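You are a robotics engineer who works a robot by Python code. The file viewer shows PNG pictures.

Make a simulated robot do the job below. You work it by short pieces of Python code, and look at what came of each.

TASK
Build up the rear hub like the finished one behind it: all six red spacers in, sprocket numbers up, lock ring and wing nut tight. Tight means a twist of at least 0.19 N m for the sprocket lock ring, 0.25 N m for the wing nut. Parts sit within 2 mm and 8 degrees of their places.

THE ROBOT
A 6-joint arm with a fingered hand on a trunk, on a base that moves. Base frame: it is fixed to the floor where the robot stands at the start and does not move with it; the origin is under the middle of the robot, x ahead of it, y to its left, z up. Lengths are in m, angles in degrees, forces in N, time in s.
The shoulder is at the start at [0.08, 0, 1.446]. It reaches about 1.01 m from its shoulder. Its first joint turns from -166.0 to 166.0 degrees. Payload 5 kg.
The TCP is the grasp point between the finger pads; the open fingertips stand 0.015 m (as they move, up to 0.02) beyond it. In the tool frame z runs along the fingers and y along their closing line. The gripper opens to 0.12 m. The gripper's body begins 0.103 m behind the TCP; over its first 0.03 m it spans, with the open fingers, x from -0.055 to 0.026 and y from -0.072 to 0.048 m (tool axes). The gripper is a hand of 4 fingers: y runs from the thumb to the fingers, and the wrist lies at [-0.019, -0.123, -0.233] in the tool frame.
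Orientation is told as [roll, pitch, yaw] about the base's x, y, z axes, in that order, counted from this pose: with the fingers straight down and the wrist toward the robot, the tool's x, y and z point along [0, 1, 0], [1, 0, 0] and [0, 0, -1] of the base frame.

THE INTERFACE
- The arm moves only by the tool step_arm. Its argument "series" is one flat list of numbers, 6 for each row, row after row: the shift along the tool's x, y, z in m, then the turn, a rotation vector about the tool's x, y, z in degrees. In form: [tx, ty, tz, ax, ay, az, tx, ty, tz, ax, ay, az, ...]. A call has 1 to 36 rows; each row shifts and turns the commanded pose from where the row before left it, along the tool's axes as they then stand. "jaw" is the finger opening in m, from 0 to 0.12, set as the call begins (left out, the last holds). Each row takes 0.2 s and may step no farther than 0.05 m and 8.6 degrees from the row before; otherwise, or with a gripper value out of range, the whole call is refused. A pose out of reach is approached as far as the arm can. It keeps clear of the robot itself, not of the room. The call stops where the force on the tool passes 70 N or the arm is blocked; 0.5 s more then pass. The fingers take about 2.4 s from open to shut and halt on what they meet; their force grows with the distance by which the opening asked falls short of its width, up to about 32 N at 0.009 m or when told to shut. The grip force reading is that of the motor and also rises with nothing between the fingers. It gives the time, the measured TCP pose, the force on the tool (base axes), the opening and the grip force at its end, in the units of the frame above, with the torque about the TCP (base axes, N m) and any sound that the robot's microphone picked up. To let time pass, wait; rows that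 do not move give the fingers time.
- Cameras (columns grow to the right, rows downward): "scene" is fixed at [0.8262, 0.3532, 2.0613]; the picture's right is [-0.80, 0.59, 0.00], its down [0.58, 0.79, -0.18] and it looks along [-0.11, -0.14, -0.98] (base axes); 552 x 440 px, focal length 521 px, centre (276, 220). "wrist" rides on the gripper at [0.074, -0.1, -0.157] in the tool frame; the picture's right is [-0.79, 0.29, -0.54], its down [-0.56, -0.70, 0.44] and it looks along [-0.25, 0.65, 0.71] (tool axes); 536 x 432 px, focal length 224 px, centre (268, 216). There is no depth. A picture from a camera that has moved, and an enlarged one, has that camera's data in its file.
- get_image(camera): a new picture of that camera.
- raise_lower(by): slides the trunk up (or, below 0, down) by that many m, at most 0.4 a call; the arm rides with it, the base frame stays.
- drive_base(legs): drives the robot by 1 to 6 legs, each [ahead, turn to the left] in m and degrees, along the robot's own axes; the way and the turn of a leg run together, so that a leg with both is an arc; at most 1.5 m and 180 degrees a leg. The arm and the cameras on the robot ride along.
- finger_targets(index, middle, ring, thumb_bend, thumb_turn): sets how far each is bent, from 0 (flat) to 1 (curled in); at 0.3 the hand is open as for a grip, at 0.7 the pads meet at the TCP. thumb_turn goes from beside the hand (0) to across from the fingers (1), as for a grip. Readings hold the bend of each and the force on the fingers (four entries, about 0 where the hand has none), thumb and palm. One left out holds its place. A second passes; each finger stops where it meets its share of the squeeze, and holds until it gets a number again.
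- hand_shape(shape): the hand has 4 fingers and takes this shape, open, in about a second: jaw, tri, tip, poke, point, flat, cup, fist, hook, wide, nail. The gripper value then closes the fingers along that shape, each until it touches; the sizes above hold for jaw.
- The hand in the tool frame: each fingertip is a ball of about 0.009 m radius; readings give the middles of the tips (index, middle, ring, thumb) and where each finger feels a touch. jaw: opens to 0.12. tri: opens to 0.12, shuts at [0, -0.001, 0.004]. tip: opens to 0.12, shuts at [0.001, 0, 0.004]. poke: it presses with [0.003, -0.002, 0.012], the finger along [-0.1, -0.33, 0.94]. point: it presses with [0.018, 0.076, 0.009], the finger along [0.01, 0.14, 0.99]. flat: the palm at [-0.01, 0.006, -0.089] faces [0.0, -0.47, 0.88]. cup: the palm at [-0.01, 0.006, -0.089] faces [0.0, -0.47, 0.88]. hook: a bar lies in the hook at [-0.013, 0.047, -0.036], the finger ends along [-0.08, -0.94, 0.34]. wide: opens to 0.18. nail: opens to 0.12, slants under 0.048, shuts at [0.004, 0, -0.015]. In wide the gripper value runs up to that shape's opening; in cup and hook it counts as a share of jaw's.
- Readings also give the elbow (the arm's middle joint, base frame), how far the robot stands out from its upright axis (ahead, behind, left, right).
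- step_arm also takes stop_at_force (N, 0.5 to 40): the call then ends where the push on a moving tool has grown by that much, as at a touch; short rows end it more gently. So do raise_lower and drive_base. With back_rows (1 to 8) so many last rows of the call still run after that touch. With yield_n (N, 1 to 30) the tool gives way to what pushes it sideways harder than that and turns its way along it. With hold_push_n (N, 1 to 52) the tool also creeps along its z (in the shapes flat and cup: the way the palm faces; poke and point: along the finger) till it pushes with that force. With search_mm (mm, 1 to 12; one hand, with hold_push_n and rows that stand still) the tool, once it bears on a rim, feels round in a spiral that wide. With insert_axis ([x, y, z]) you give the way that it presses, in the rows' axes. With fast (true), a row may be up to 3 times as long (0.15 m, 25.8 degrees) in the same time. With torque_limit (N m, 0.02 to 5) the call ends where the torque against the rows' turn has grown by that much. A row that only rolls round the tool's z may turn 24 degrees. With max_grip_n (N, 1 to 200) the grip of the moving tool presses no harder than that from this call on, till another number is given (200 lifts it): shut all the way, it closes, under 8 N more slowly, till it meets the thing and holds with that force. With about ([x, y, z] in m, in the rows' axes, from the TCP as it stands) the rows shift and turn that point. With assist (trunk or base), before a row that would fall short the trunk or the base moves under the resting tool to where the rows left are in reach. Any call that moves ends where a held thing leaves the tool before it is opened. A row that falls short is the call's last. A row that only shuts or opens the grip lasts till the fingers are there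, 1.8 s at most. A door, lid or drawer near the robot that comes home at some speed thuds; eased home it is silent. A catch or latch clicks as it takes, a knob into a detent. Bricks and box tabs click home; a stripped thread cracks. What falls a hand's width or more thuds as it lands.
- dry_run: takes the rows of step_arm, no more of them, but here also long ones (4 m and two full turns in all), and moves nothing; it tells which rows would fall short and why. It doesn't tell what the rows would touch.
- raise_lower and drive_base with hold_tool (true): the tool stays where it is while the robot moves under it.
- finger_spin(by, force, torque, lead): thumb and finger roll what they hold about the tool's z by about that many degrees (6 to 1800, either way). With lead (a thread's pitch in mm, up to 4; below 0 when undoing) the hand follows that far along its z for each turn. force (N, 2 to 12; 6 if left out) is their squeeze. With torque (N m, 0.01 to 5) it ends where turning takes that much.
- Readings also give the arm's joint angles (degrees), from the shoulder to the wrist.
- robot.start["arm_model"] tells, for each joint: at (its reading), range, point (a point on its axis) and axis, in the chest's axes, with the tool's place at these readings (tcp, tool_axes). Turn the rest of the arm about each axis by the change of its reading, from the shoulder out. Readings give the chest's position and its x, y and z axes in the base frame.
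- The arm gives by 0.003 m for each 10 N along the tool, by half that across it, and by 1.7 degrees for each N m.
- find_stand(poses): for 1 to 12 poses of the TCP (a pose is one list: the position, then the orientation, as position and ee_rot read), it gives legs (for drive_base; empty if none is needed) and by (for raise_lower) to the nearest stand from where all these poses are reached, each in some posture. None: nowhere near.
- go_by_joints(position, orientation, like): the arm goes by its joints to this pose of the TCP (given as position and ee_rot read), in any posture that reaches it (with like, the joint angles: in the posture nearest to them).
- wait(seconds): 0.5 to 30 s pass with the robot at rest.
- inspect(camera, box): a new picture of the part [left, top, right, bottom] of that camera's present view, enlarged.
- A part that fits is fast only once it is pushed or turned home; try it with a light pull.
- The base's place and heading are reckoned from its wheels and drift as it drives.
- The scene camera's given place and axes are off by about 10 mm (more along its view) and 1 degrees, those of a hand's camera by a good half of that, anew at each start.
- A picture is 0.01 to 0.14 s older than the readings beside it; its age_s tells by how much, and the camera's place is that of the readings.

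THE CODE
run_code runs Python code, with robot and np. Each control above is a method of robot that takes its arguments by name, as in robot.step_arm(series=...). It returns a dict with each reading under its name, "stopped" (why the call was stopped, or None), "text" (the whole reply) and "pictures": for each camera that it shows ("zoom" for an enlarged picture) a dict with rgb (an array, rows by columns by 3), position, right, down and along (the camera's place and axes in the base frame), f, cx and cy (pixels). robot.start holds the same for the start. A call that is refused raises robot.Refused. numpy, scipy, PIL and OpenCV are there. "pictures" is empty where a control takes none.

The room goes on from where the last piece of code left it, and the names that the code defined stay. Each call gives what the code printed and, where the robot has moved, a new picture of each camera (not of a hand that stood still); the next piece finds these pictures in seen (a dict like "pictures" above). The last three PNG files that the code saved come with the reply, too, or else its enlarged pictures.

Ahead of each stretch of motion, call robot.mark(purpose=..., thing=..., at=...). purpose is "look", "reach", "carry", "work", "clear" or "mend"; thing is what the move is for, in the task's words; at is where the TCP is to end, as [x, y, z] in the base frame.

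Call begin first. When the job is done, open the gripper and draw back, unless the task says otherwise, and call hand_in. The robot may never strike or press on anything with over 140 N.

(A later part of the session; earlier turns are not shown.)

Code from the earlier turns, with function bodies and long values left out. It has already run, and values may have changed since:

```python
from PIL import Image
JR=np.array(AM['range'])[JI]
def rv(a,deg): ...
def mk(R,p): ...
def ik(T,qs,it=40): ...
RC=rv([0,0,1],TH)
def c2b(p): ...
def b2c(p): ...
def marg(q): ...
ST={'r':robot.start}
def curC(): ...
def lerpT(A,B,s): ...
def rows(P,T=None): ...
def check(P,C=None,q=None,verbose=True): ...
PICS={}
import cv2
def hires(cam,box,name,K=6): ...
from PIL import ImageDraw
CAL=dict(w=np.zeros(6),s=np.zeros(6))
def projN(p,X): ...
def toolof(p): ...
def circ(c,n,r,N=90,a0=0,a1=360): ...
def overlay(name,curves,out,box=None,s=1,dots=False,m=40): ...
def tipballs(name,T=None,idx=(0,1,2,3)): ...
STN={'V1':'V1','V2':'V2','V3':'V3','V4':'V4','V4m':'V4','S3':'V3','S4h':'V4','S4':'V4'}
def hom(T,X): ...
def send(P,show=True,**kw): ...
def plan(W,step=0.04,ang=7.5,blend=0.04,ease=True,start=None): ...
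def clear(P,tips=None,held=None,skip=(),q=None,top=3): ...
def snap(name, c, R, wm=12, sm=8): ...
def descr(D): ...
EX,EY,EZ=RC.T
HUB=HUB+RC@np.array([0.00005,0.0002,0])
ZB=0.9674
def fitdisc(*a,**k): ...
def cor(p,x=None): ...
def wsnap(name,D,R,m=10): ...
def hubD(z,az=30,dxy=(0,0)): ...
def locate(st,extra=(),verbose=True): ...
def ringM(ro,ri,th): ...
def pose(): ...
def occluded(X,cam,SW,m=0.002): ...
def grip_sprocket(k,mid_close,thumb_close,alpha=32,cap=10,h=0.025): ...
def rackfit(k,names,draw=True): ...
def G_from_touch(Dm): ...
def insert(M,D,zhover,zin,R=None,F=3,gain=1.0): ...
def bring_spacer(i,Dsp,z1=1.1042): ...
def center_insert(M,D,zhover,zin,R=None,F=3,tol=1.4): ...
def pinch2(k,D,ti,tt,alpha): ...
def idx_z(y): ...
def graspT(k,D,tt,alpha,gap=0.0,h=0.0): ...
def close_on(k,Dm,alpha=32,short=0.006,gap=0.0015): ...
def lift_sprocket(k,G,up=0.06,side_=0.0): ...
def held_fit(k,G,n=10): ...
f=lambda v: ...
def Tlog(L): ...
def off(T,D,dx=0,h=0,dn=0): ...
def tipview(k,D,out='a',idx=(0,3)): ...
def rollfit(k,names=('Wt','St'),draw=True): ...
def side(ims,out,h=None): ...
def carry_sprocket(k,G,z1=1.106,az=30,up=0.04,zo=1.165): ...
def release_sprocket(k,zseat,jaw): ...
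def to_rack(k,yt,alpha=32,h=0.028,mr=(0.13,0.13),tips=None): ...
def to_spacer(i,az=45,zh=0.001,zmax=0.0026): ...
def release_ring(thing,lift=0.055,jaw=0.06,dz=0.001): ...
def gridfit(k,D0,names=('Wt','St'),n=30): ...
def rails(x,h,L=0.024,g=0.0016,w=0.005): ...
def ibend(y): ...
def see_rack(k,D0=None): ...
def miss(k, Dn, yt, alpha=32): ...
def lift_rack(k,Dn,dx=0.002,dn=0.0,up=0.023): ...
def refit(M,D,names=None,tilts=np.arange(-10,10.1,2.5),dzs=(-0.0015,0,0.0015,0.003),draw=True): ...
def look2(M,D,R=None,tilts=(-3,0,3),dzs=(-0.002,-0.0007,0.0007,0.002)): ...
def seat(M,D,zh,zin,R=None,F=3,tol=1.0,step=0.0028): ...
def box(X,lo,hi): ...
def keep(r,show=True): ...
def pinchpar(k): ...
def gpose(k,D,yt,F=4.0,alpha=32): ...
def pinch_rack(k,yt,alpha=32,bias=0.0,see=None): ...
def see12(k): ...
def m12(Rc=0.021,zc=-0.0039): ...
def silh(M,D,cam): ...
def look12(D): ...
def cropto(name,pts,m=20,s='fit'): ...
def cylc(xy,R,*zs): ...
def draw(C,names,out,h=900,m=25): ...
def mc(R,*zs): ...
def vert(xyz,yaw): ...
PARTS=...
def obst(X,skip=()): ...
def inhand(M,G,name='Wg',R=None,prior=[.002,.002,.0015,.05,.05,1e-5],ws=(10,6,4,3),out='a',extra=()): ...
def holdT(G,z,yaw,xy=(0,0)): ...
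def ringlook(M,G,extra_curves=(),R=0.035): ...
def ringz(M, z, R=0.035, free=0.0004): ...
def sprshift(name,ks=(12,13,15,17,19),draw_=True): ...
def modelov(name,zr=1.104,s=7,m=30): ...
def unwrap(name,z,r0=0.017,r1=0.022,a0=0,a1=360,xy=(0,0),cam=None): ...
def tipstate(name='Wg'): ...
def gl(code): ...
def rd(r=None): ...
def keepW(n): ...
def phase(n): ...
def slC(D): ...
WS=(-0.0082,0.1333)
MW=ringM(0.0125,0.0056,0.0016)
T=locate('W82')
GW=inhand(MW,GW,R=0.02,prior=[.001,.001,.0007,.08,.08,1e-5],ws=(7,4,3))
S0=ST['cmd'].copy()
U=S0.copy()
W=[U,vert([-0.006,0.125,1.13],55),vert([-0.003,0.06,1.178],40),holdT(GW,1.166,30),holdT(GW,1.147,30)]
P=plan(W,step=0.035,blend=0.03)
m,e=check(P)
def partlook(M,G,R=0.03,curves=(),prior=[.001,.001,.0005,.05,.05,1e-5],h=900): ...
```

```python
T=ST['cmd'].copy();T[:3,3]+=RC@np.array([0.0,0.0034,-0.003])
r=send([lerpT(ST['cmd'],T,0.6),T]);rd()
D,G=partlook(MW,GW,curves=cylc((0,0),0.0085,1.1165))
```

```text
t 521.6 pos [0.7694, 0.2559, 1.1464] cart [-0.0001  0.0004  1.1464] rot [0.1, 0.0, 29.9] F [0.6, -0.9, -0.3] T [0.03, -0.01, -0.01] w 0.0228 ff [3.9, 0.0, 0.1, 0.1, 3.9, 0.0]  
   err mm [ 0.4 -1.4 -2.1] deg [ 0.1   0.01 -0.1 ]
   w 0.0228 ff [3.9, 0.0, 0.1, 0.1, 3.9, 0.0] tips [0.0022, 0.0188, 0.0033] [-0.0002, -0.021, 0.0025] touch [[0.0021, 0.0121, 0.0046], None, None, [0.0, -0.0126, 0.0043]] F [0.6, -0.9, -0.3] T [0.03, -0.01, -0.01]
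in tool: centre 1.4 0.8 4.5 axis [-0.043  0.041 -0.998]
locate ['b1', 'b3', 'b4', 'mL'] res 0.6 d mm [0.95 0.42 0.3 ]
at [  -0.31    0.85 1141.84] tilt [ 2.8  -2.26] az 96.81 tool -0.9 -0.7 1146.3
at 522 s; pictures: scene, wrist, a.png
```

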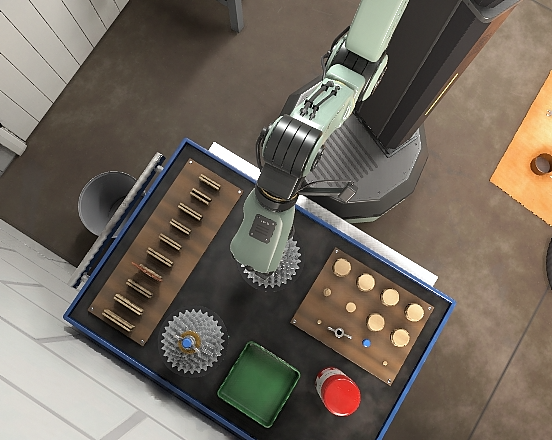

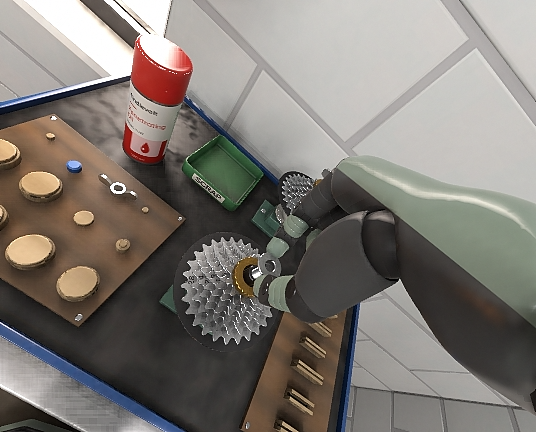

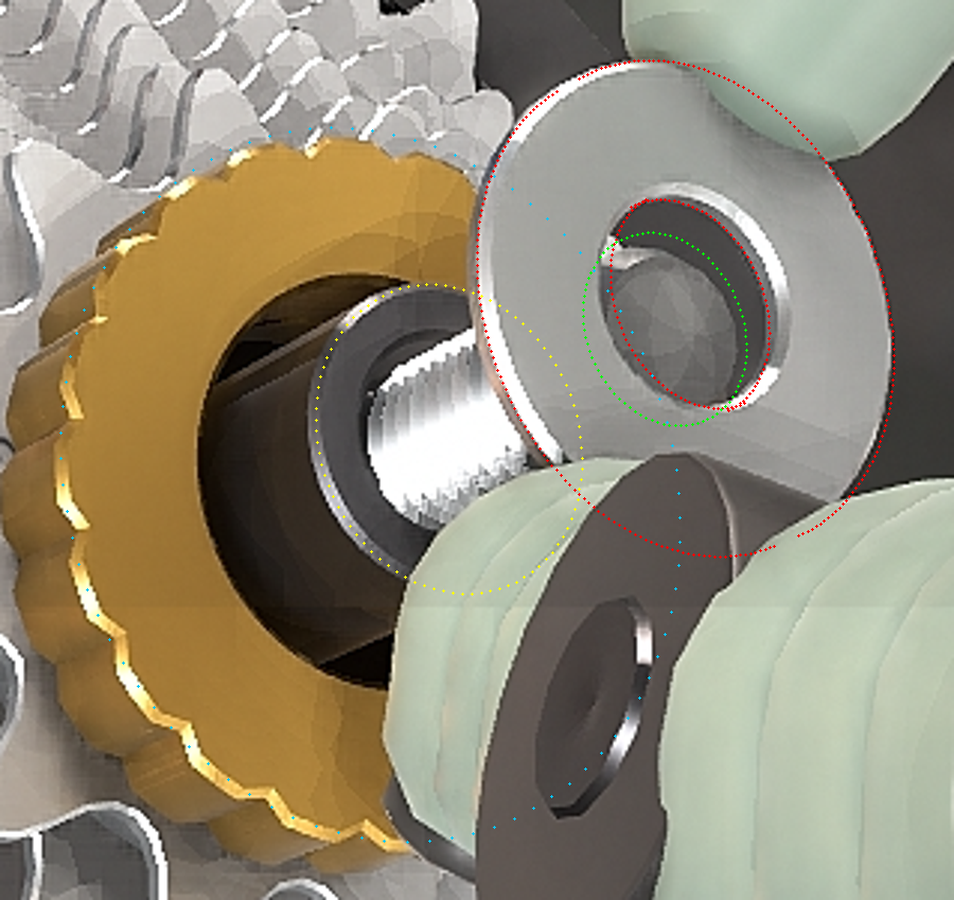

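```python
T=ST['cmd'].copy();P=[]
for dz,dy in [(0.002,-0.0006),(0.002,0),(0.003,0),(0.004,0),(0.005,0.0003),(0.004,0.0003),(0.0025,0)]:
    T=T.copy();T[:3,3]+=RC@np.array([0,dy,-dz]);P.append(T)
r=send(P,stop_at_force=2);rd()
D,G=partlook(MW,GW,curves=cylc((0,0),0.0085,1.1165))
```

```text
t 523.5 pos [0.7693, 0.2557, 1.1235] cart [-0.0003  0.0003  1.1235] rot [0.1, 0.1, 29.9] F [-0.4, 0.1, 0.3] T [0.0, 0.0, 0.01] w 0.0237 ff [3.7, 0.1, 0.0, 0.0, 4.3, 0.1]  
   err mm [ 0.2 -1.5 -2.5] deg [ 0.09  0.11 -0.1 ]
   w 0.0237 ff [3.7, 0.1, 0.0, 0.0, 4.3, 0.1] tips [0.0008, 0.0185, 0.0053] [0.0003, -0.0198, 0.0032] touch [[0.0005, 0.0118, 0.0039], None, None, [-0.0005, -0.012, 0.0034]] F [-0.4, 0.1, 0.3] T [0.0, 0.0, 0.01]
in tool: centre 1.2 1.2 4.4 axis [ 0.024  0.023 -0.999]
locate ['b1', 'b3', 'b4', 'mL'] res 0.6 d mm [-0.29  1.61 -0.32]
at [   0.53    0.22 1120.35] tilt [1.48 1.49] az 96.94 tool -0.5 -1.1 1124.8
at 524 s; pictures: scene, wrist, a.png
```

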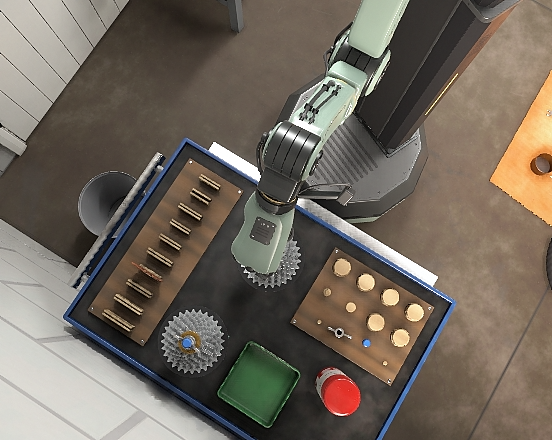

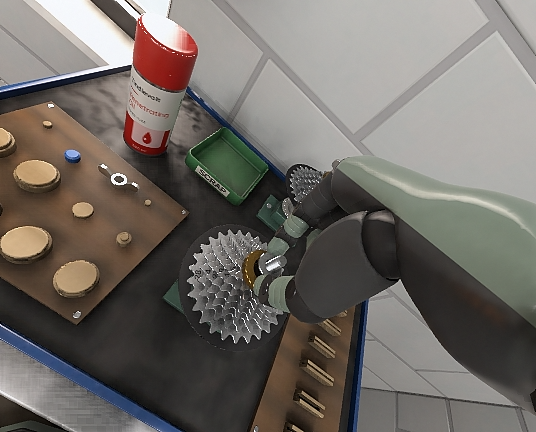

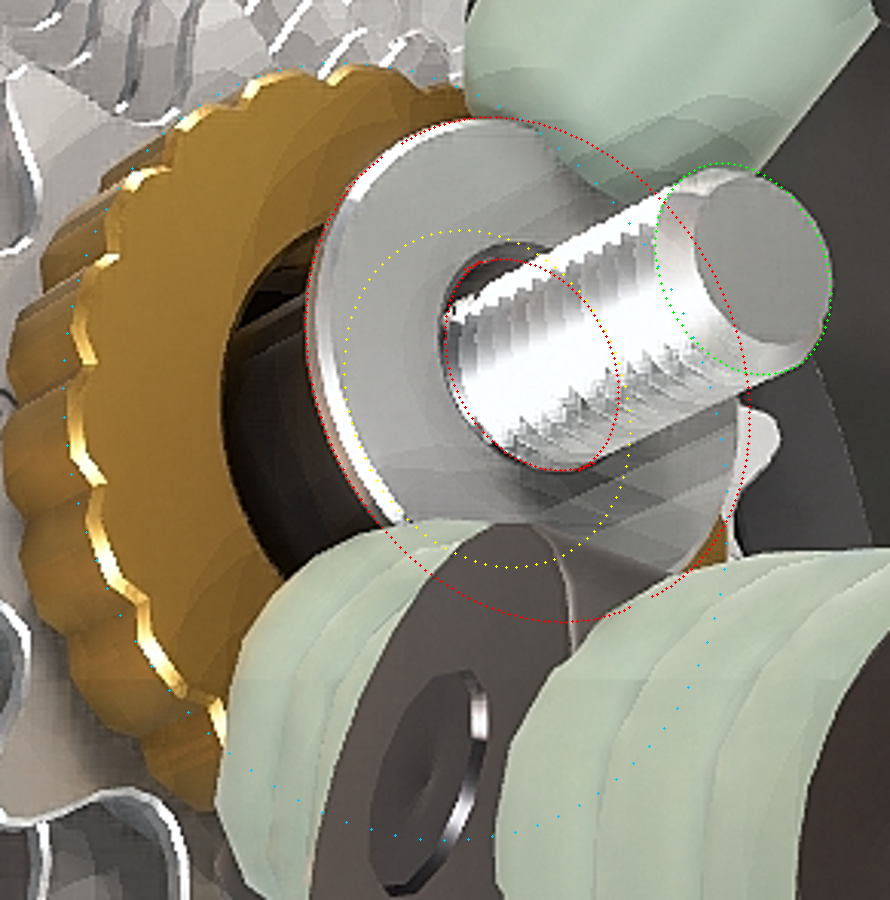

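```python
NT=np.array([0.0489,0.1963]);NAZ=100.4
def planeview(name,c,az,zr=(-0.004,0.026),ur=(-0.034,0.034),off=0.0,s=14):
    cam=cor(name);u=np.arange(ur[0],ur[1],0.001/s);z=np.arange(zr[1],zr[0],-0.001/s);e=np.array([np.cos(np.radians(az)),np.sin(np.radians(az)),0]);n=np.array([-e[1],e[0],0])
    if (b2c(cam['position'])-c)@n<0: n=-n
    X=(np.array(c)+off*n+u[None,:,None]*e+z[:,None,None]*np.array([0,0,1.])).reshape(-1,3)
    U=projN(cam,X@RC.T+HUB).reshape(len(z),len(u),2).astype(np.float32)-.5
    I=Image.fromarray(cv2.remap(cam['rgb'],U[...,0],U[...,1],cv2.INTER_CUBIC));d=ImageDraw.Draw(I)
    for a in range(-30,31,5):
        for b in range(0,26,5):
            x=(a/1000-ur[0])*1000*s;y=(zr[1]-b/1000)*1000*s;d.ellipse([x-1.5,y-1.5,x+1.5,y+1.5],fill=(255,0,0))
    return I
snap('83',c2b([*NT,0.978]),0.034,wm=6,sm=4);locate('W83')
ims=[planeview(n,np.array([*NT,ZB]),NAZ,off=0.002) for n in('Wp1','Wp2','Wp3','Wp4')]
Image.fromarray(np.vstack([np.hstack(ims[:2]),np.hstack(ims[2:])])).resize((1880,830)).save('a.png')
wing=[c2b([*(NT+s*0.027*np.array([np.cos(np.radians(NAZ)),np.sin(np.radians(NAZ))])),0.984]) for s in(-1,1)]
draw(cylc(NT,0.0096,0.9787,ZB)+[np.array(wing)],['W83','S83'],'b',h=700)
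A0=ST['cmd'].copy()
tipsM=[[0,0.027,0.005],[-0.011,-0.004,-0.06],[-0.033,-0.007,-0.069],[0,-0.028,0.003]]
for yaw in (5,15,25,33,45):
    W=[vert([0,0,1.178],30),vert([0.0,0.10,1.17],30+(yaw-30)*0.7),vert([NT[0]-0.012,NT[1]-0.01,1.08],yaw),vert([*NT,1.02],yaw),vert([*NT,0.992],yaw)]
    P=[A0,A0]+plan(W,step=0.04,start=A0)
    print(yaw);check(P);clear(P[3:]+[vert([*NT,0.983],yaw)],tips=tipsM,top=4,skip=('table',))
```

```text
locate ['b1', 'b3', 'b4', 'mL'] res 0.6 d mm [-0.3   1.6  -0.32]
5
rows 13 margin 10 err 0.0 maxdq 8.8 end q [-54.  23.  82. -27. -80.  47.]
clear: [(('hand', 'nut'), 8.4, 10), (('hand', 'wings'), 12.5, 9), (('hand', 'can'), 18.3, 8), (('hand', 'pegs'), 25.5, 10)]
15
rows 13 margin 10 err 0.0 maxdq 6.7 end q [-52.  21.  85. -22. -76.  36.]
clear: [(('hand', 'nut'), 8.4, 10), (('hand', 'can'), 14.3, 8), (('hand', 'wings'), 14.3, 9), (('hand', 'axle'), 26.0, 0)]
25
rows 13 margin 10 err 0.0 maxdq 6.3 end q [-49.  20.  87. -15. -73.  24.]
clear: [(('hand', 'nut'), 8.4, 10), (('hand', 'can'), 12.1, 8), (('hand', 'wings'), 15.4, 9), (('hand', 'axle'), 26.1, 0)]
33
rows 13 margin 11 err 0.0 maxdq 6.2 end q [-47.  19.  87.  -9. -71.  14.]
clear: [(('hand', 'nut'), 8.4, 10), (('hand', 'can'), 11.9, 8), (('hand', 'wings'), 15.7, 9), (('hand', 'axle'), 26.1, 0)]
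45
rows 13 margin 11 err 0.0 maxdq 6.3 end q [-44.  19.  87.   0. -70.  -1.]
clear: [(('hand', 'nut'), 8.4, 10), (('hand', 'can'), 12.8, 8), (('hand', 'wings'), 15.2, 9), (('hand', 'axle'), 26.2, 0)]
at 524 s; pictures: a.png, b.png
```

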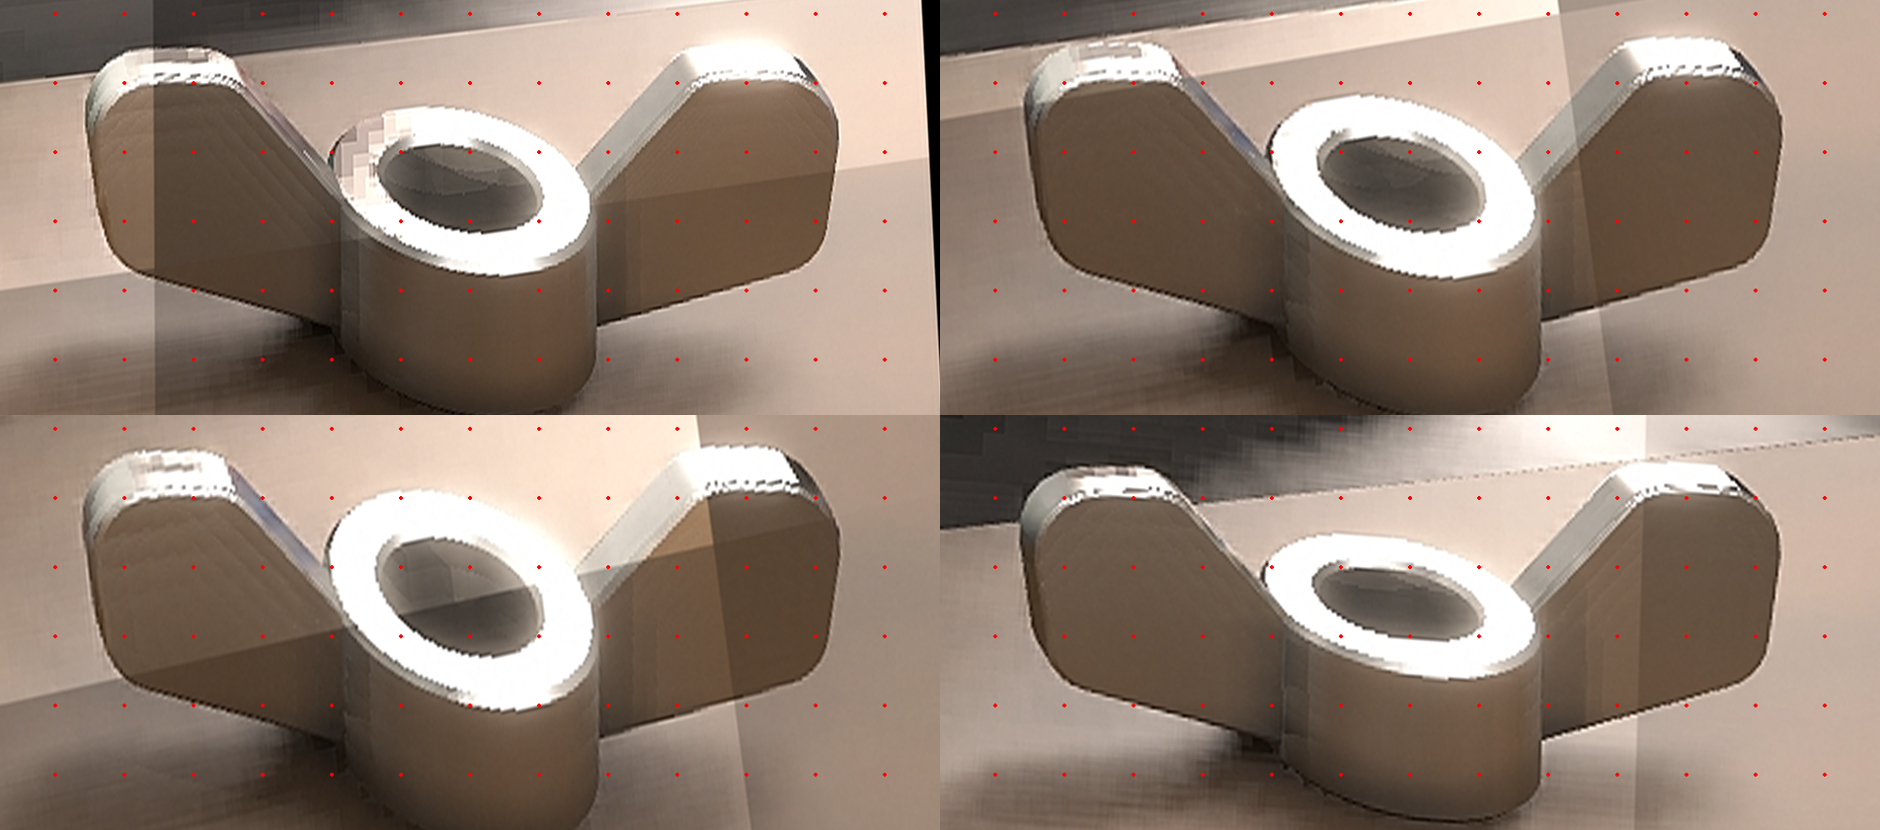

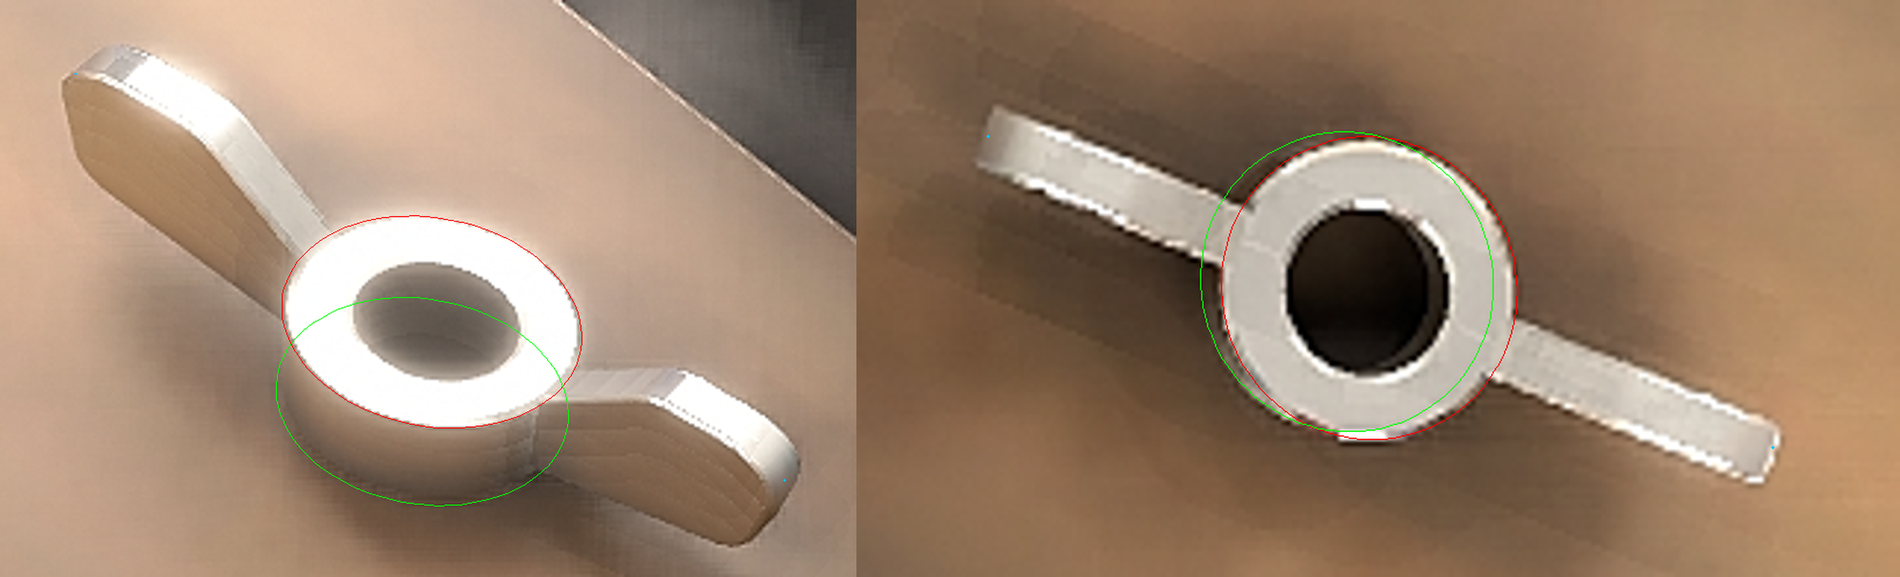

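```python
yaw=33.3
def vertx(xyz,yaw,tx):
    T=vert(xyz,yaw);T[:3,:3]=T[:3,:3]@rv([1,0,0],tx);return T
W=[vert([0,0,1.178],30),vert([0.0,0.10,1.17],32),vert([NT[0]-0.012,NT[1]-0.01,1.08],yaw),vertx([*NT,1.02],yaw,-1.5),vertx([*NT,0.993],yaw,-1.5)]
robot.mark(purpose='clear',thing='washer',at=[float(x) for x in W[0][:3,3]])
A1=A0.copy();A1[2,3]-=0.0008
r=send([A1,A1],jaw=0.036,max_grip_n=200);rd()
P=plan(W,step=0.04)
m,e=check(P);assert m>1 and e<1e-3
robot.mark(purpose='reach',thing='wing nut',at=[float(x) for x in vert([*NT,0.983],yaw)[:3,3]])
r=send(P);rd()
snap('84',c2b([*NT,0.98]),0.04);T=locate('W84');print(f(b2c(T[:3,3])))
hires('scene',[245,232,296,280],'Sring')
for i in (0,3): print(i,f(b2c(hom(T,np.array([r['fingertips'][i]]))[0])-[*NT,0.9787]))
side([overlay('W84',cylc(NT,0.0094,0.9787,ZB)+tipballs('W84',T,idx=(0,3))+[np.array(wing)],None,s='fit',m=25),Image.fromarray(PICS['Sring']['rgb'])],'a',h=900)
```

```text
t 525.2 pos [0.7692, 0.2567, 1.122] cart [-0.      0.0012  1.122 ] rot [0.1, 0.0, 29.9] F [0.3, 0.2, 0.3] T [-0.01, 0.03, 0.02] w 0.0352 ff [0.0, 0.0, 0.0, 0.1, 0.0, 0.1]  
   err mm [ 0.5 -0.6 -3.2] deg [ 0.1   0.01 -0.1 ]
   w 0.0352 ff [0.0, 0.0, 0.0, 0.1, 0.0, 0.1] tips [0.0003, 0.0278, 0.0051] [0.0003, -0.0282, 0.0037] touch [None, None, None, None] F [0.3, 0.2, 0.3] T [-0.01, 0.03, 0.02]
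rows 11 margin 11 err 0.0 maxdq 7.0 end q [-48.  18.  88.  -9. -69.  14.]
t 527.9 pos [0.738, 0.456, 0.9908] cart [0.0487 0.197  0.9908] rot [0.4, -1.0, 33.6] F [-0.1, 0.1, -1.0] T [-0.01, 0.0, 0.0] w 0.0352 ff [0.1, 0.1, 0.1, 0.0, 0.0, 0.0]  
   err mm [-0.2  0.7 -2.2] deg [0.3  0.56 0.31]
   w 0.0352 ff [0.1, 0.1, 0.1, 0.0, 0.0, 0.0] tips [0.0003, 0.0278, 0.0051] [0.0003, -0.0282, 0.0037] touch [None, None, None, None] F [-0.1, 0.1, -1.0] T [-0.01, 0.0, 0.0]
locate ['b3'] res 0.4 d mm [-0.51  1.22 -0.  ]
46.8 194.9 991.6
0 25.3 4.1 8.3
3 -29.8 -6.4 8.7
at 528 s; pictures: scene, wrist, a.png
```

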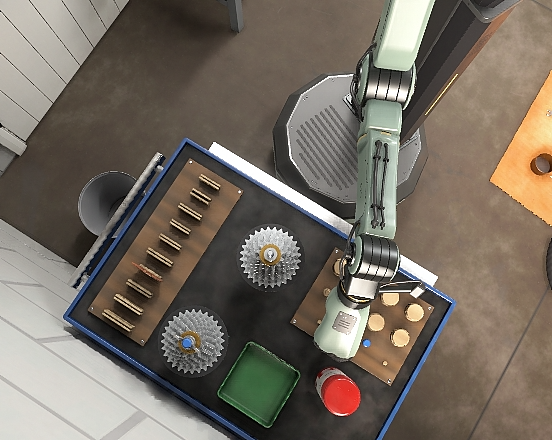

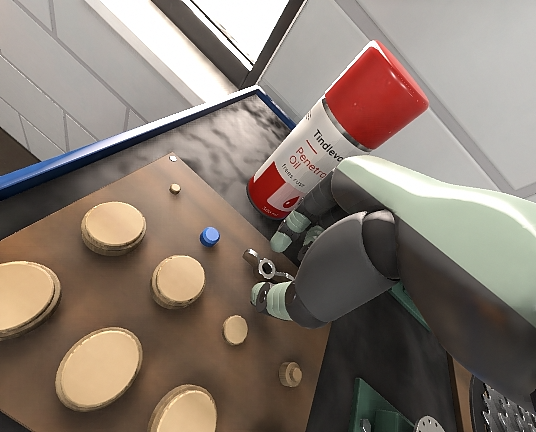

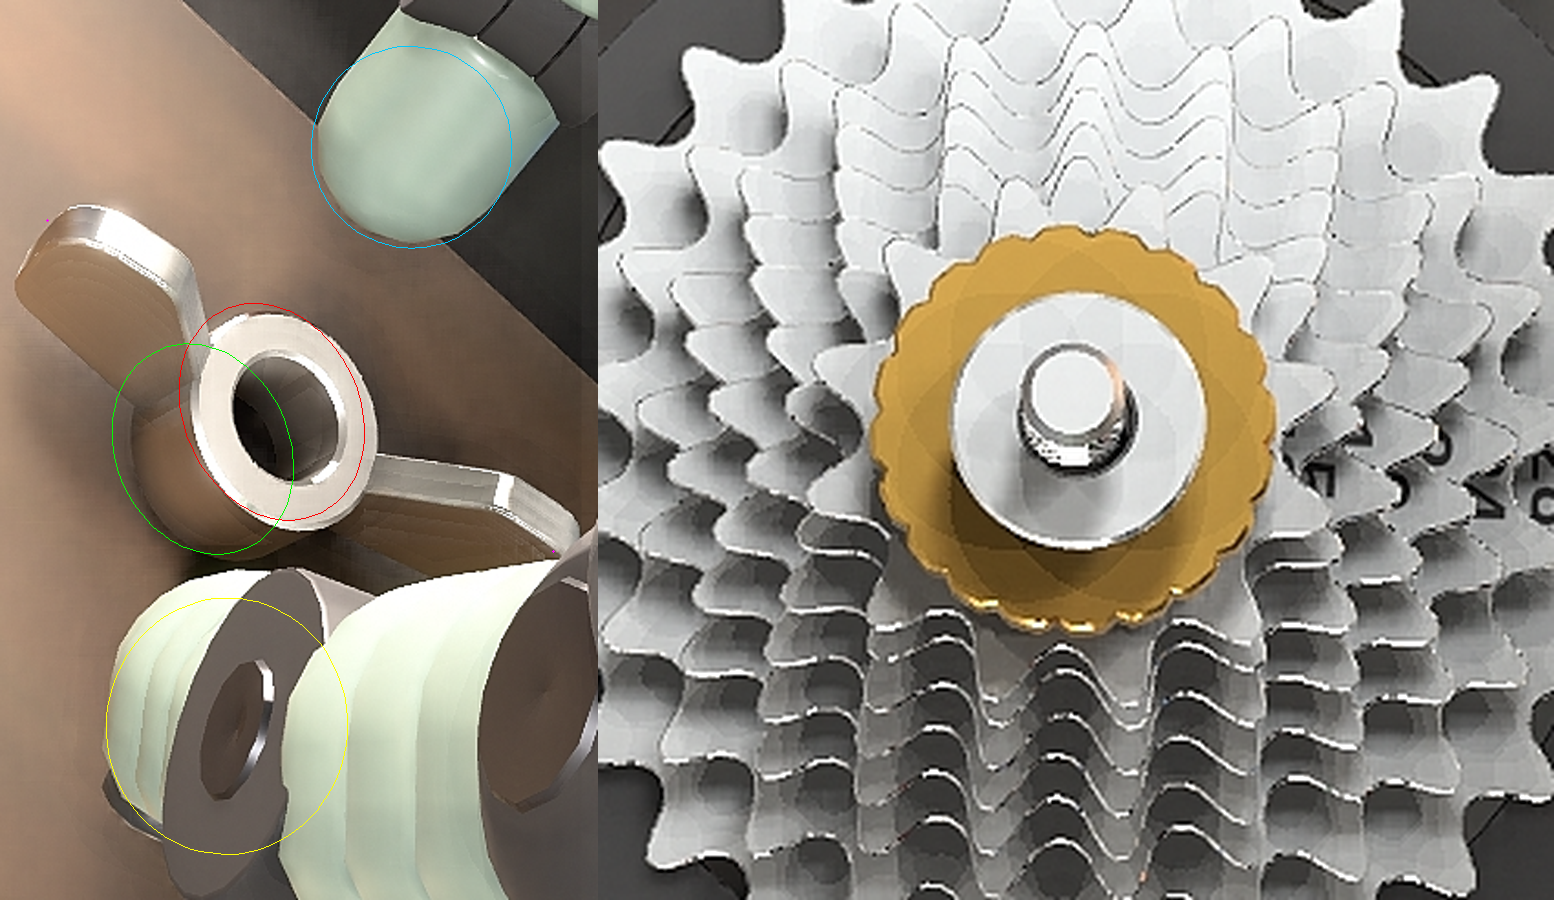

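```python
U=ST['cmd'].copy();U[:3,3]+=RC@np.array([0.0015,-0.0007,-0.004])
P=[U]
for dz in(0.002,0.0015,0.001,0.001): U=U.copy();U[2,3]-=dz;P.append(U)
r=send(P,stop_at_force=1.5,jaw=0.025);rd()
snap('85',c2b([*NT,0.98]),0.04);T=locate('W85');print(f(b2c(T[:3,3])))
MN=ringM(0.0094,0.0052,0.0002)
def nuttop(name,D0,prior=[.002,.002,1e-5,1e-4,1e-4,1e-5]):
    return fitdisc(MN,D0,[name],ws=(9,5,3),wsig=1e-5,prior=prior)
D=nuttop('W85',hubD(0.9785,0,NT))
for i in (0,3): print(i,f(b2c(hom(T,np.array([r['fingertips'][i]]))[0])-b2c(D[:3,3])))
print('nut in tool',f((np.linalg.inv(T)@D)[:3,3]))
side([overlay('W85',[hom(D,circ(np.zeros(3),EZ,0.0094))]+cylc(NT,0.0094,ZB)+tipballs('W85',T,idx=(0,3))+[np.array(wing)],None,s='fit',m=25)],'a',h=900)
```

```text
t 529.4 pos [0.7396, 0.4537, 0.9835] cart [0.0493 0.1943 0.9835] rot [0.4, -1.0, 33.6] F [-0.2, 0.9, 1.4] T [-0.05, 0.01, 0.02] w 0.0262 ff [0.0, 0.0, 0.1, 0.0, 1.3, 0.0] STOP stopped in row 5: the force on the tool changed by as much as was asked; the commanded pose now lies on the row's line, as far along as the tool got
   w 0.0262 ff [0.0, 0.0, 0.1, 0.0, 1.3, 0.0] tips [0.0012, 0.0207, 0.005] [-0.0005, -0.0229, 0.0026] touch [None, None, None, [0.0034, -0.0266, 0.0149]] F [-0.2, 0.9, 1.4] T [-0.05, 0.01, 0.02]
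locate ['b3'] res 0.4 d mm [ 0.94 -0.07  0.64]
49.2 193.4 983.9
at [ 50.1  197.07 978.5 ] tilt [-0.  0.] az 0.00 inl [(265, 0.9)] woff [0. 0. 0.] bias [-0.   -0.   -0.21 -0.04]
0 19.3 1.3 0.8
3 -23.3 -8.3 2.5
nut in tool 3.4 1.5 5.5
at 529 s; pictures: scene, wrist, a.png
```

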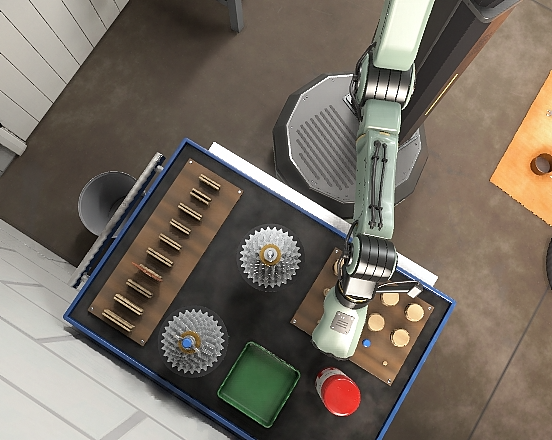

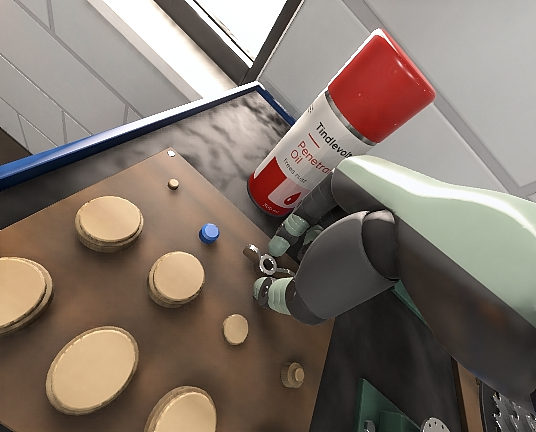

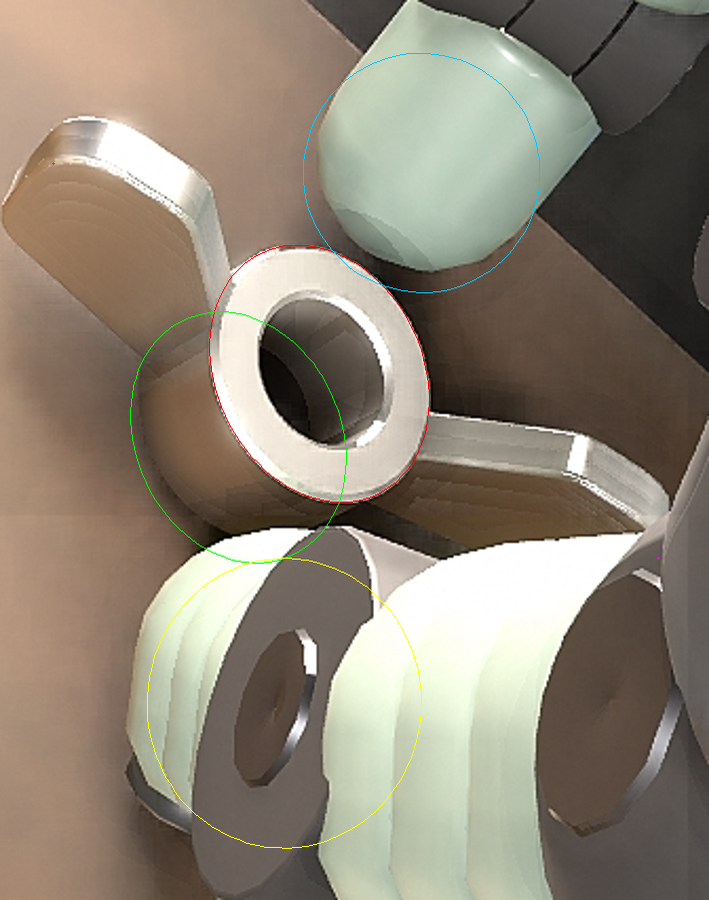

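```python
T=ST['cmd'].copy();T[:3,3]+=RC@np.array([0.0002,0.0023,0.0])
r=send([T,T]);rd()
snap('86',c2b([*NT,0.98]),0.04);T=locate('W86');D=nuttop('W86',hubD(0.9785+0.001,0,NT));g=(np.linalg.inv(T)@D)[:3,3];print('nut in tool',f(g))
if abs(g[0]-0.0015)<0.0013:
    r=send([ST['cmd'].copy()]*4,jaw=0.006,max_grip_n=7);rd()
    snap('86',c2b([*NT,0.98]),0.04);T=locate('W86');D=nuttop('W86',hubD(0.9785+0.001,0,NT));g=(np.linalg.inv(T)@D)[:3,3];print('nut in tool',f(g))
side([overlay('W86',[hom(D,circ(np.zeros(3),EZ,0.0094))]+cylc(NT,0.0094,ZB)+tipballs('W86',T,idx=(0,3))+[np.array(wing)],None,s='fit',m=25)],'a',h=900)
```

```text
t 530.2 pos [0.739, 0.4549, 0.9841] cart [0.0492 0.1956 0.9841] rot [0.4, -1.0, 33.6] F [0.9, -0.9, 3.5] T [-0.04, 0.08, 0.02] w 0.0253 ff [0.0, 0.0, 0.1, 0.0, 2.8, 0.0]  
   err mm [-0.3 -1.   0.6] deg [0. 0. 0.]
   w 0.0253 ff [0.0, 0.0, 0.1, 0.0, 2.8, 0.0] tips [0.0012, 0.0207, 0.005] [-0.0003, -0.0236, 0.0033] touch [None, None, None, [0.0031, -0.0276, 0.0163]] F [0.9, -0.9, 3.5] T [-0.04, 0.08, 0.02]
locate ['b3'] res 0.3 d mm [-0.47  0.43 -0.2 ]
at [ 49.73 196.92 979.5 ] tilt [-0.  0.] az 0.00 inl [(272, 0.9)] woff [0. 0. 0.] bias [-0.   -0.   -0.19 -0.05]
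nut in tool 1.9 1.1 5.3
t 532.1 pos [0.7385, 0.4553, 0.9836] cart [0.0489 0.1962 0.9836] rot [0.4, -1.0, 33.6] F [-0.4, 0.3, 1.8] T [-0.02, 0.05, 0.01] w 0.0167 ff [5.7, 0.1, 0.0, 0.1, 7.2, 0.0]  
   err mm [-0.6 -0.4  0.1] deg [0. 0. 0.]
   w 0.0167 ff [5.7, 0.1, 0.0, 0.1, 7.2, 0.0] tips [0.0016, 0.0162, 0.0034] [0.0, -0.0163, 0.0026] touch [[0.0019, 0.009, 0.0049], None, None, [0.002, -0.0122, 0.0073]] F [-0.62, -0.74, 2.3] T [-0.02, 0.05, 0.01]
locate ['b3'] res 0.6 d mm [0.39 0.87 0.77]
at [ 48.42 197.21 979.5 ] tilt [-0. -0.] az 360.00 inl [(128, 0.83)] woff [-0.  0. -0.] bias [-0.   -0.   -0.24  0.04]
nut in tool 2.0 0.7 5.0
at 532 s; pictures: scene, wrist, a.png
```

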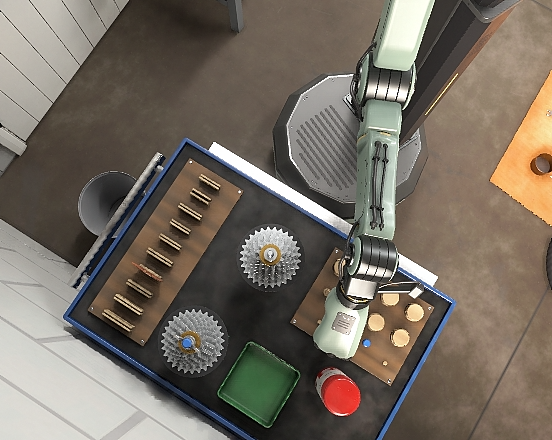

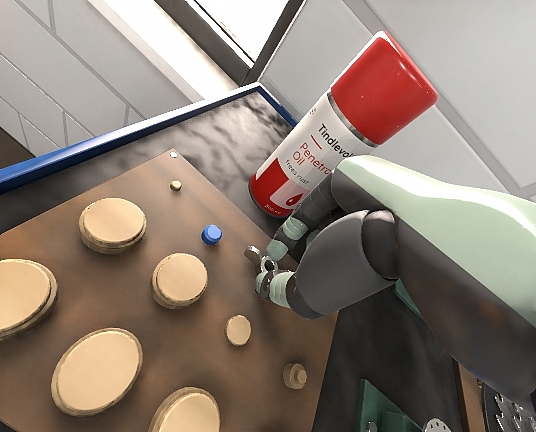

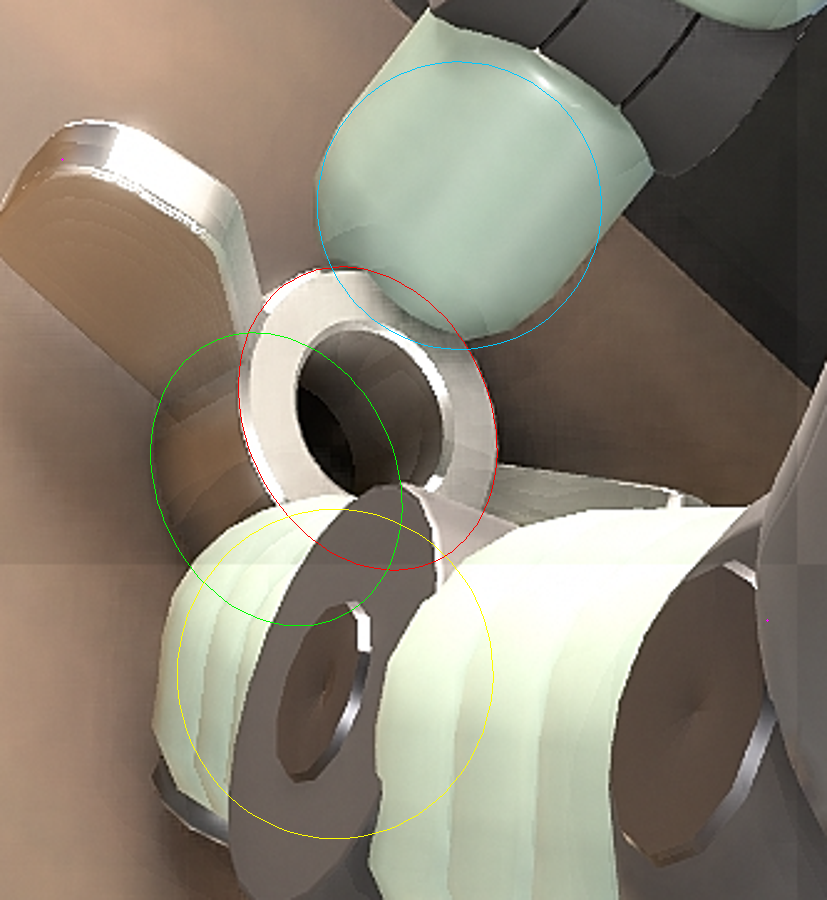

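```python
PARTS.pop('nut',None)
WP=np.array([(9.2,2.5),(23.5,6.3),(25.0,7.2),(25.9,9.0),(26.9,16.5),(26.3,18.8),(24.8,20.2),(22,20.7),(17.5,20.5),(16.2,19.8),(9.2,11.5)])/1000
def nutC(D):
    # D: frame at the boss's bottom centre, x along the wings
    C=[hom(D,circ(np.array([0,0,z]),EZ,R)) for z,R in((0.0111,0.0094),(0.0002,0.0094),(0.0111,0.0052))]
    for s in(-1,1):
        C.append(np.vstack([hom(D,np.c_[s*WP[::o,0],np.full(len(WP),y),WP[::o,1]]) for y,o in((0.002,1),(-0.002,-1))]))
    return C
TG=CAL['TT']['W86'].copy()
DN=hubD(0.9795-0.0111,NAZ,b2c(D[:3,3])[:2]);GN=np.linalg.inv(TG)@DN;print(f(GN[:3,3]),GN[:3,:3].round(3))
robot.mark(purpose='carry',thing='wing nut',at=[float(x) for x in vert([0,0,1.154],95)[:3,3]])
S0=ST['cmd'].copy();P=[]
for dz in (0.002,0.007,0.014):
    U=S0.copy();U[2,3]+=dz;P.append(U)
r=send(P);rd()
p=dict(robot.get_image(camera='wrist')['pictures']['wrist']);T=toolof(p);wsnap('Wn',T@GN,0.036,14);STN.pop('Wn',None);T=toolof('Wn')
side([overlay('W86',nutC(TG@GN),None,s='fit',m=25),overlay('Wn',nutC(T@GN),None,s='fit',m=25)],'a',h=800)
```

```text
1.9 0.5 16.1 [[ 1.     0.003  0.005]
 [ 0.003 -1.     0.018]
 [ 0.005 -0.018 -1.   ]]
t 533.2 pos [0.7397, 0.4552, 0.9977] cart [0.05   0.1956 0.9977] rot [0.4, -1.1, 33.6] F [-0.2, 0.0, -0.5] T [-0.01, -0.03, -0.03] w 0.0178 ff [2.5, 0.1, 0.0, 0.0, 2.5, 0.0]  
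   err mm [ 0.5 -1.   0.2] deg [ 0.02 -0.1   0.  ]
   w 0.0178 ff [2.5, 0.1, 0.0, 0.0, 2.5, 0.0] tips [0.0022, 0.0163, 0.0055] [-0.0015, -0.0174, 0.0035] touch [[0.0016, 0.0092, 0.0052], None, None, [0.0012, -0.0097, 0.0041]] F [-0.2, 0.0, -0.5] T [-0.01, -0.03, -0.03]
at 533 s; pictures: scene, wrist, a.png
```

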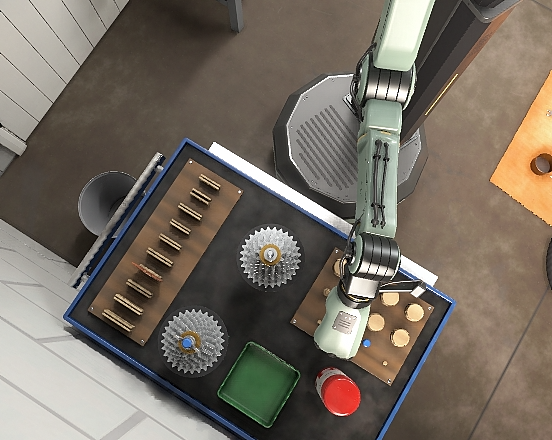

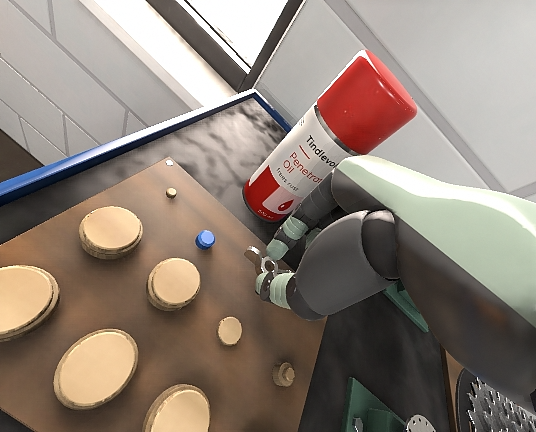

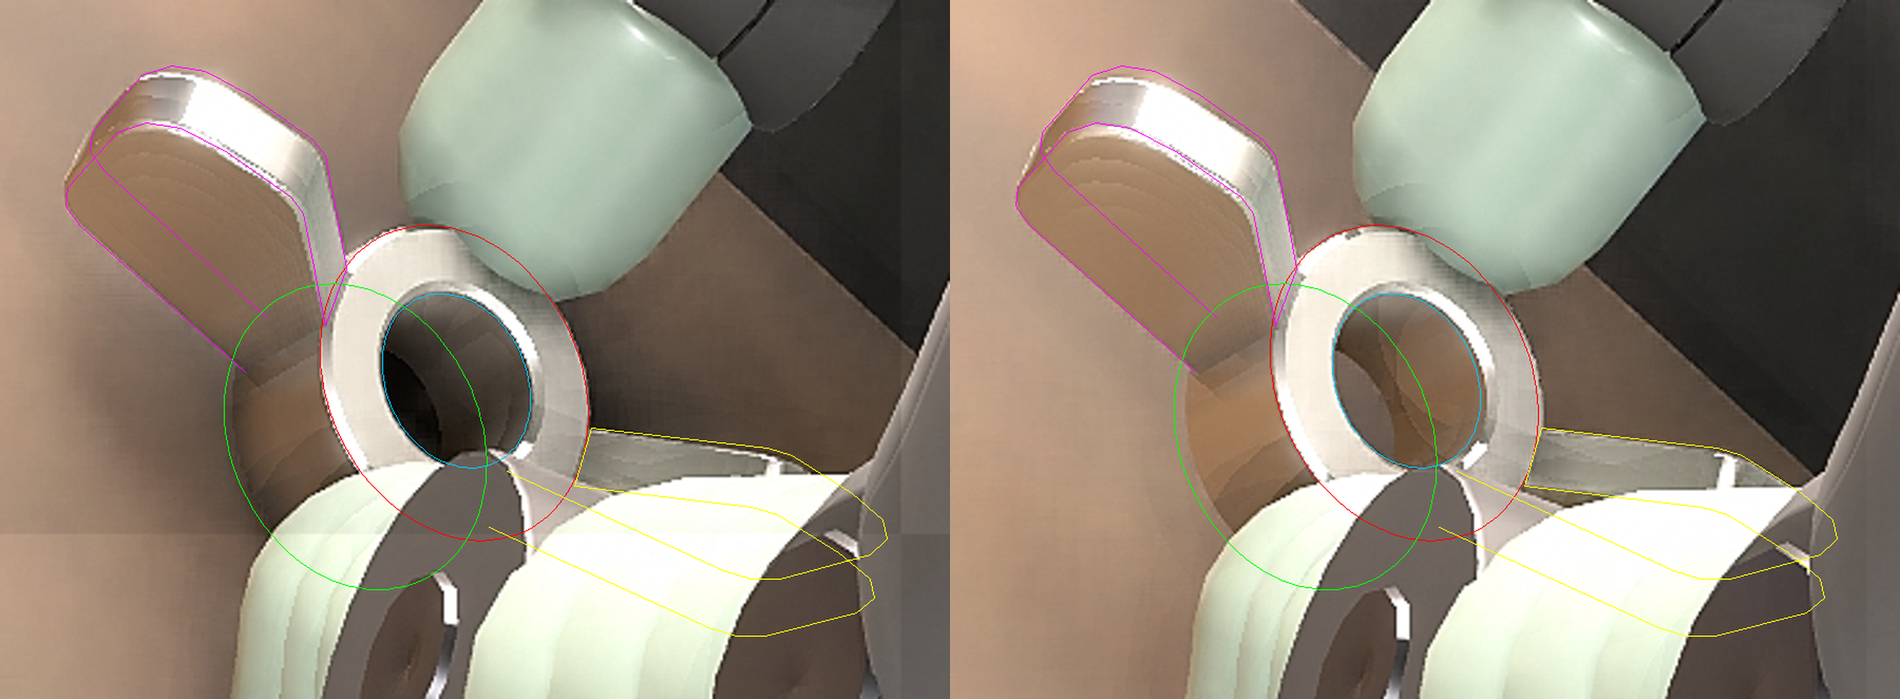

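```python
def nutT(z,az,G=None,xy=(0,0)):
    return hubD(z,az,xy)@np.linalg.inv(GN if G is None else G)
# hand yaw = az-100.4+33.3
def yawscan(z,dtr=0):
    C=curC();C[2,3]+=dtr;Ci=np.linalg.inv(C);out=[]
    for sgn in(1,-1):
        q=np.array([-26,17,121,3,-101,-3.])
        for yw in np.arange(30,30+sgn*100,sgn*5):
            q,e=ik(Ci@nutT(z,yw+67.1),q)
            if marg(q)<2 or e>1e-3: break
            last=(yw,q.round(0))
        out.append(last)
    return out
for z in(1.146,1.139,1.13,1.118): print(z,yawscan(z),'\n    up',yawscan(z,0.024))
print(JR)
```

```text
1.146 [(np.int64(85), array([ -15.,   27.,  105.,   39., -113.,  -48.])), (np.int64(-20), array([ -39.,   21.,  117.,  -34., -111.,   39.]))] 
    up [(np.int64(90), array([ -15.,   27.,  102.,   40., -112.,  -55.])), (np.int64(-30), array([ -41.,   21.,  111.,  -39., -112.,   49.]))]
1.139 [(np.int64(85), array([ -15.,   27.,  105.,   39., -112.,  -49.])), (np.int64(-25), array([ -40.,   21.,  114.,  -37., -112.,   44.]))] 
    up [(np.int64(95), array([ -15.,   27.,   99.,   41., -113.,  -59.])), (np.int64(-30), array([ -41.,   20.,  111.,  -39., -111.,   50.]))]
1.13 [(np.int64(90), array([ -15.,   27.,  102.,   40., -113.,  -54.])), (np.int64(-25), array([ -40.,   20.,  114.,  -37., -111.,   44.]))] 
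    up [(np.int64(95), array([ -15.,   27.,   98.,   41., -112.,  -60.])), (np.int64(-35), array([ -42.,   21.,  108.,  -40., -112.,   55.]))]
1.118 [(np.int64(90), array([ -15.,   26.,  101.,   40., -111.,  -55.])), (np.int64(-30), array([ -41.,   21.,  111.,  -39., -112.,   50.]))] 
    up [(np.int64(100), array([ -15.,   28.,   95.,   42., -112.,  -65.])), (np.int64(-35), array([ -42.,   20.,  107.,  -40., -111.,   56.]))]
[[-164.  164.]
 [ -66.  124.]
 [   2.  147.]
 [-164.  164.]
 [-115.  115.]
 [-172.  172.]]
at 533 s; pictures: none, as the robot has not moved
```

```python
r=send([ST['cmd'].copy()]*2,jaw=0.0,max_grip_n=7);rd()
assert r['width']>0.013 and r['finger forces'][0]>1.5
z0=r['chest position'][2]
r=keep(robot.raise_lower(by=0.022));rd();dz=r['chest position'][2]-z0;print(dz,r['trunk travel left (down, up)'])
ST['cmd']=ST['cmd'].copy();ST['cmd'][2,3]+=dz
S0=ST['cmd'].copy();U=S0.copy();U[2,3]+=0.02
AZ0=85+67.1
W=[U,nutT(1.09,NAZ+12,xy=(0.025,0.165)),nutT(1.152,NAZ+32,xy=(0.008,0.085)),nutT(1.154,AZ0-6,xy=(0,0.012)),nutT(1.1455,AZ0)]
P=plan(W,step=0.035,blend=0.025)
m,e=check(P)
held=np.vstack(nutC(GN));clear(P,held=held,top=6)
for T in P: print(f(b2c((T@GN)[:3,3])))
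print(robot.dry_run(series=rows(P,ST['cmd']))['text'])
```

```text
t 533.7 pos [0.7386, 0.4551, 0.9982] cart [0.0489 0.1959 0.9982] rot [0.4, -1.1, 33.6] F [0.1, 0.0, -0.4] T [-0.02, 0.01, -0.01] w 0.0178 ff [2.6, 0.0, 0.0, 0.0, 2.5, 0.0]  
   err mm [-0.6 -0.6  0.7] deg [ 0.02 -0.1   0.  ]
   w 0.0178 ff [2.6, 0.0, 0.0, 0.0, 2.5, 0.0] tips [0.0022, 0.0163, 0.0055] [-0.0015, -0.0174, 0.0035] touch [[0.0022, 0.0093, 0.0042], None, None, [0.0007, -0.0103, 0.0037]] F [0.04, 0.07, -0.45] T [-0.02, 0.01, -0.01]
t 534.7 pos [0.738, 0.4555, 1.0176] cart [0.0486 0.1965 1.0176] rot [0.4, -1.0, 33.6] F [0.3, 0.3, -1.1] T [0.02, 0.0, 0.01] w 0.0178 ff [2.7, 0.0, 0.0, 0.0, 2.6, 0.1]  
   w 0.0178 ff [2.7, 0.0, 0.0, 0.0, 2.6, 0.1] tips [0.0022, 0.0163, 0.0055] [-0.0015, -0.0174, 0.0035] touch [[0.0014, 0.0083, 0.005], None, None, [0.001, -0.0103, 0.0033]] F [0.3, 0.3, -1.1] T [0.02, 0.0, 0.01]
0.021300000000000097 [-0.837, 0.003]
rows 11 margin 5 err 0.0 maxdq 8.0 end q [ -15.   25.  104.   38. -110.  -50.]
clear: [(('held', 'axle'), 6.9, 10), (('hand', 'axle'), 11.3, 10), (('hand', 'can'), 13.1, 0), (('held', 'st10'), 34.7, 10), (('hand', 'st10'), 37.4, 10), (('held', 'st9'), 44.1, 10)]
49.7 198.5 1015.6
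43.7 190.4 1039.2
33.6 176.7 1066.7
24.7 159.5 1092.3
18.7 135.4 1112.9
13.4 110.2 1132.5
8.2 82.9 1148.6
4.3 51.3 1152.9
0.9 19.3 1153.0
-0.0 4.7 1148.8
-0.0 -0.0 1145.5
every row is in reach
fingertips at the last pose, as now bent (base frame): [[0.769, 0.27, 1.158], [0.78, 0.248, 1.227], [0.802, 0.243, 1.236], [0.769, 0.236, 1.16]]
at 535 s; pictures: scene, wrist
```

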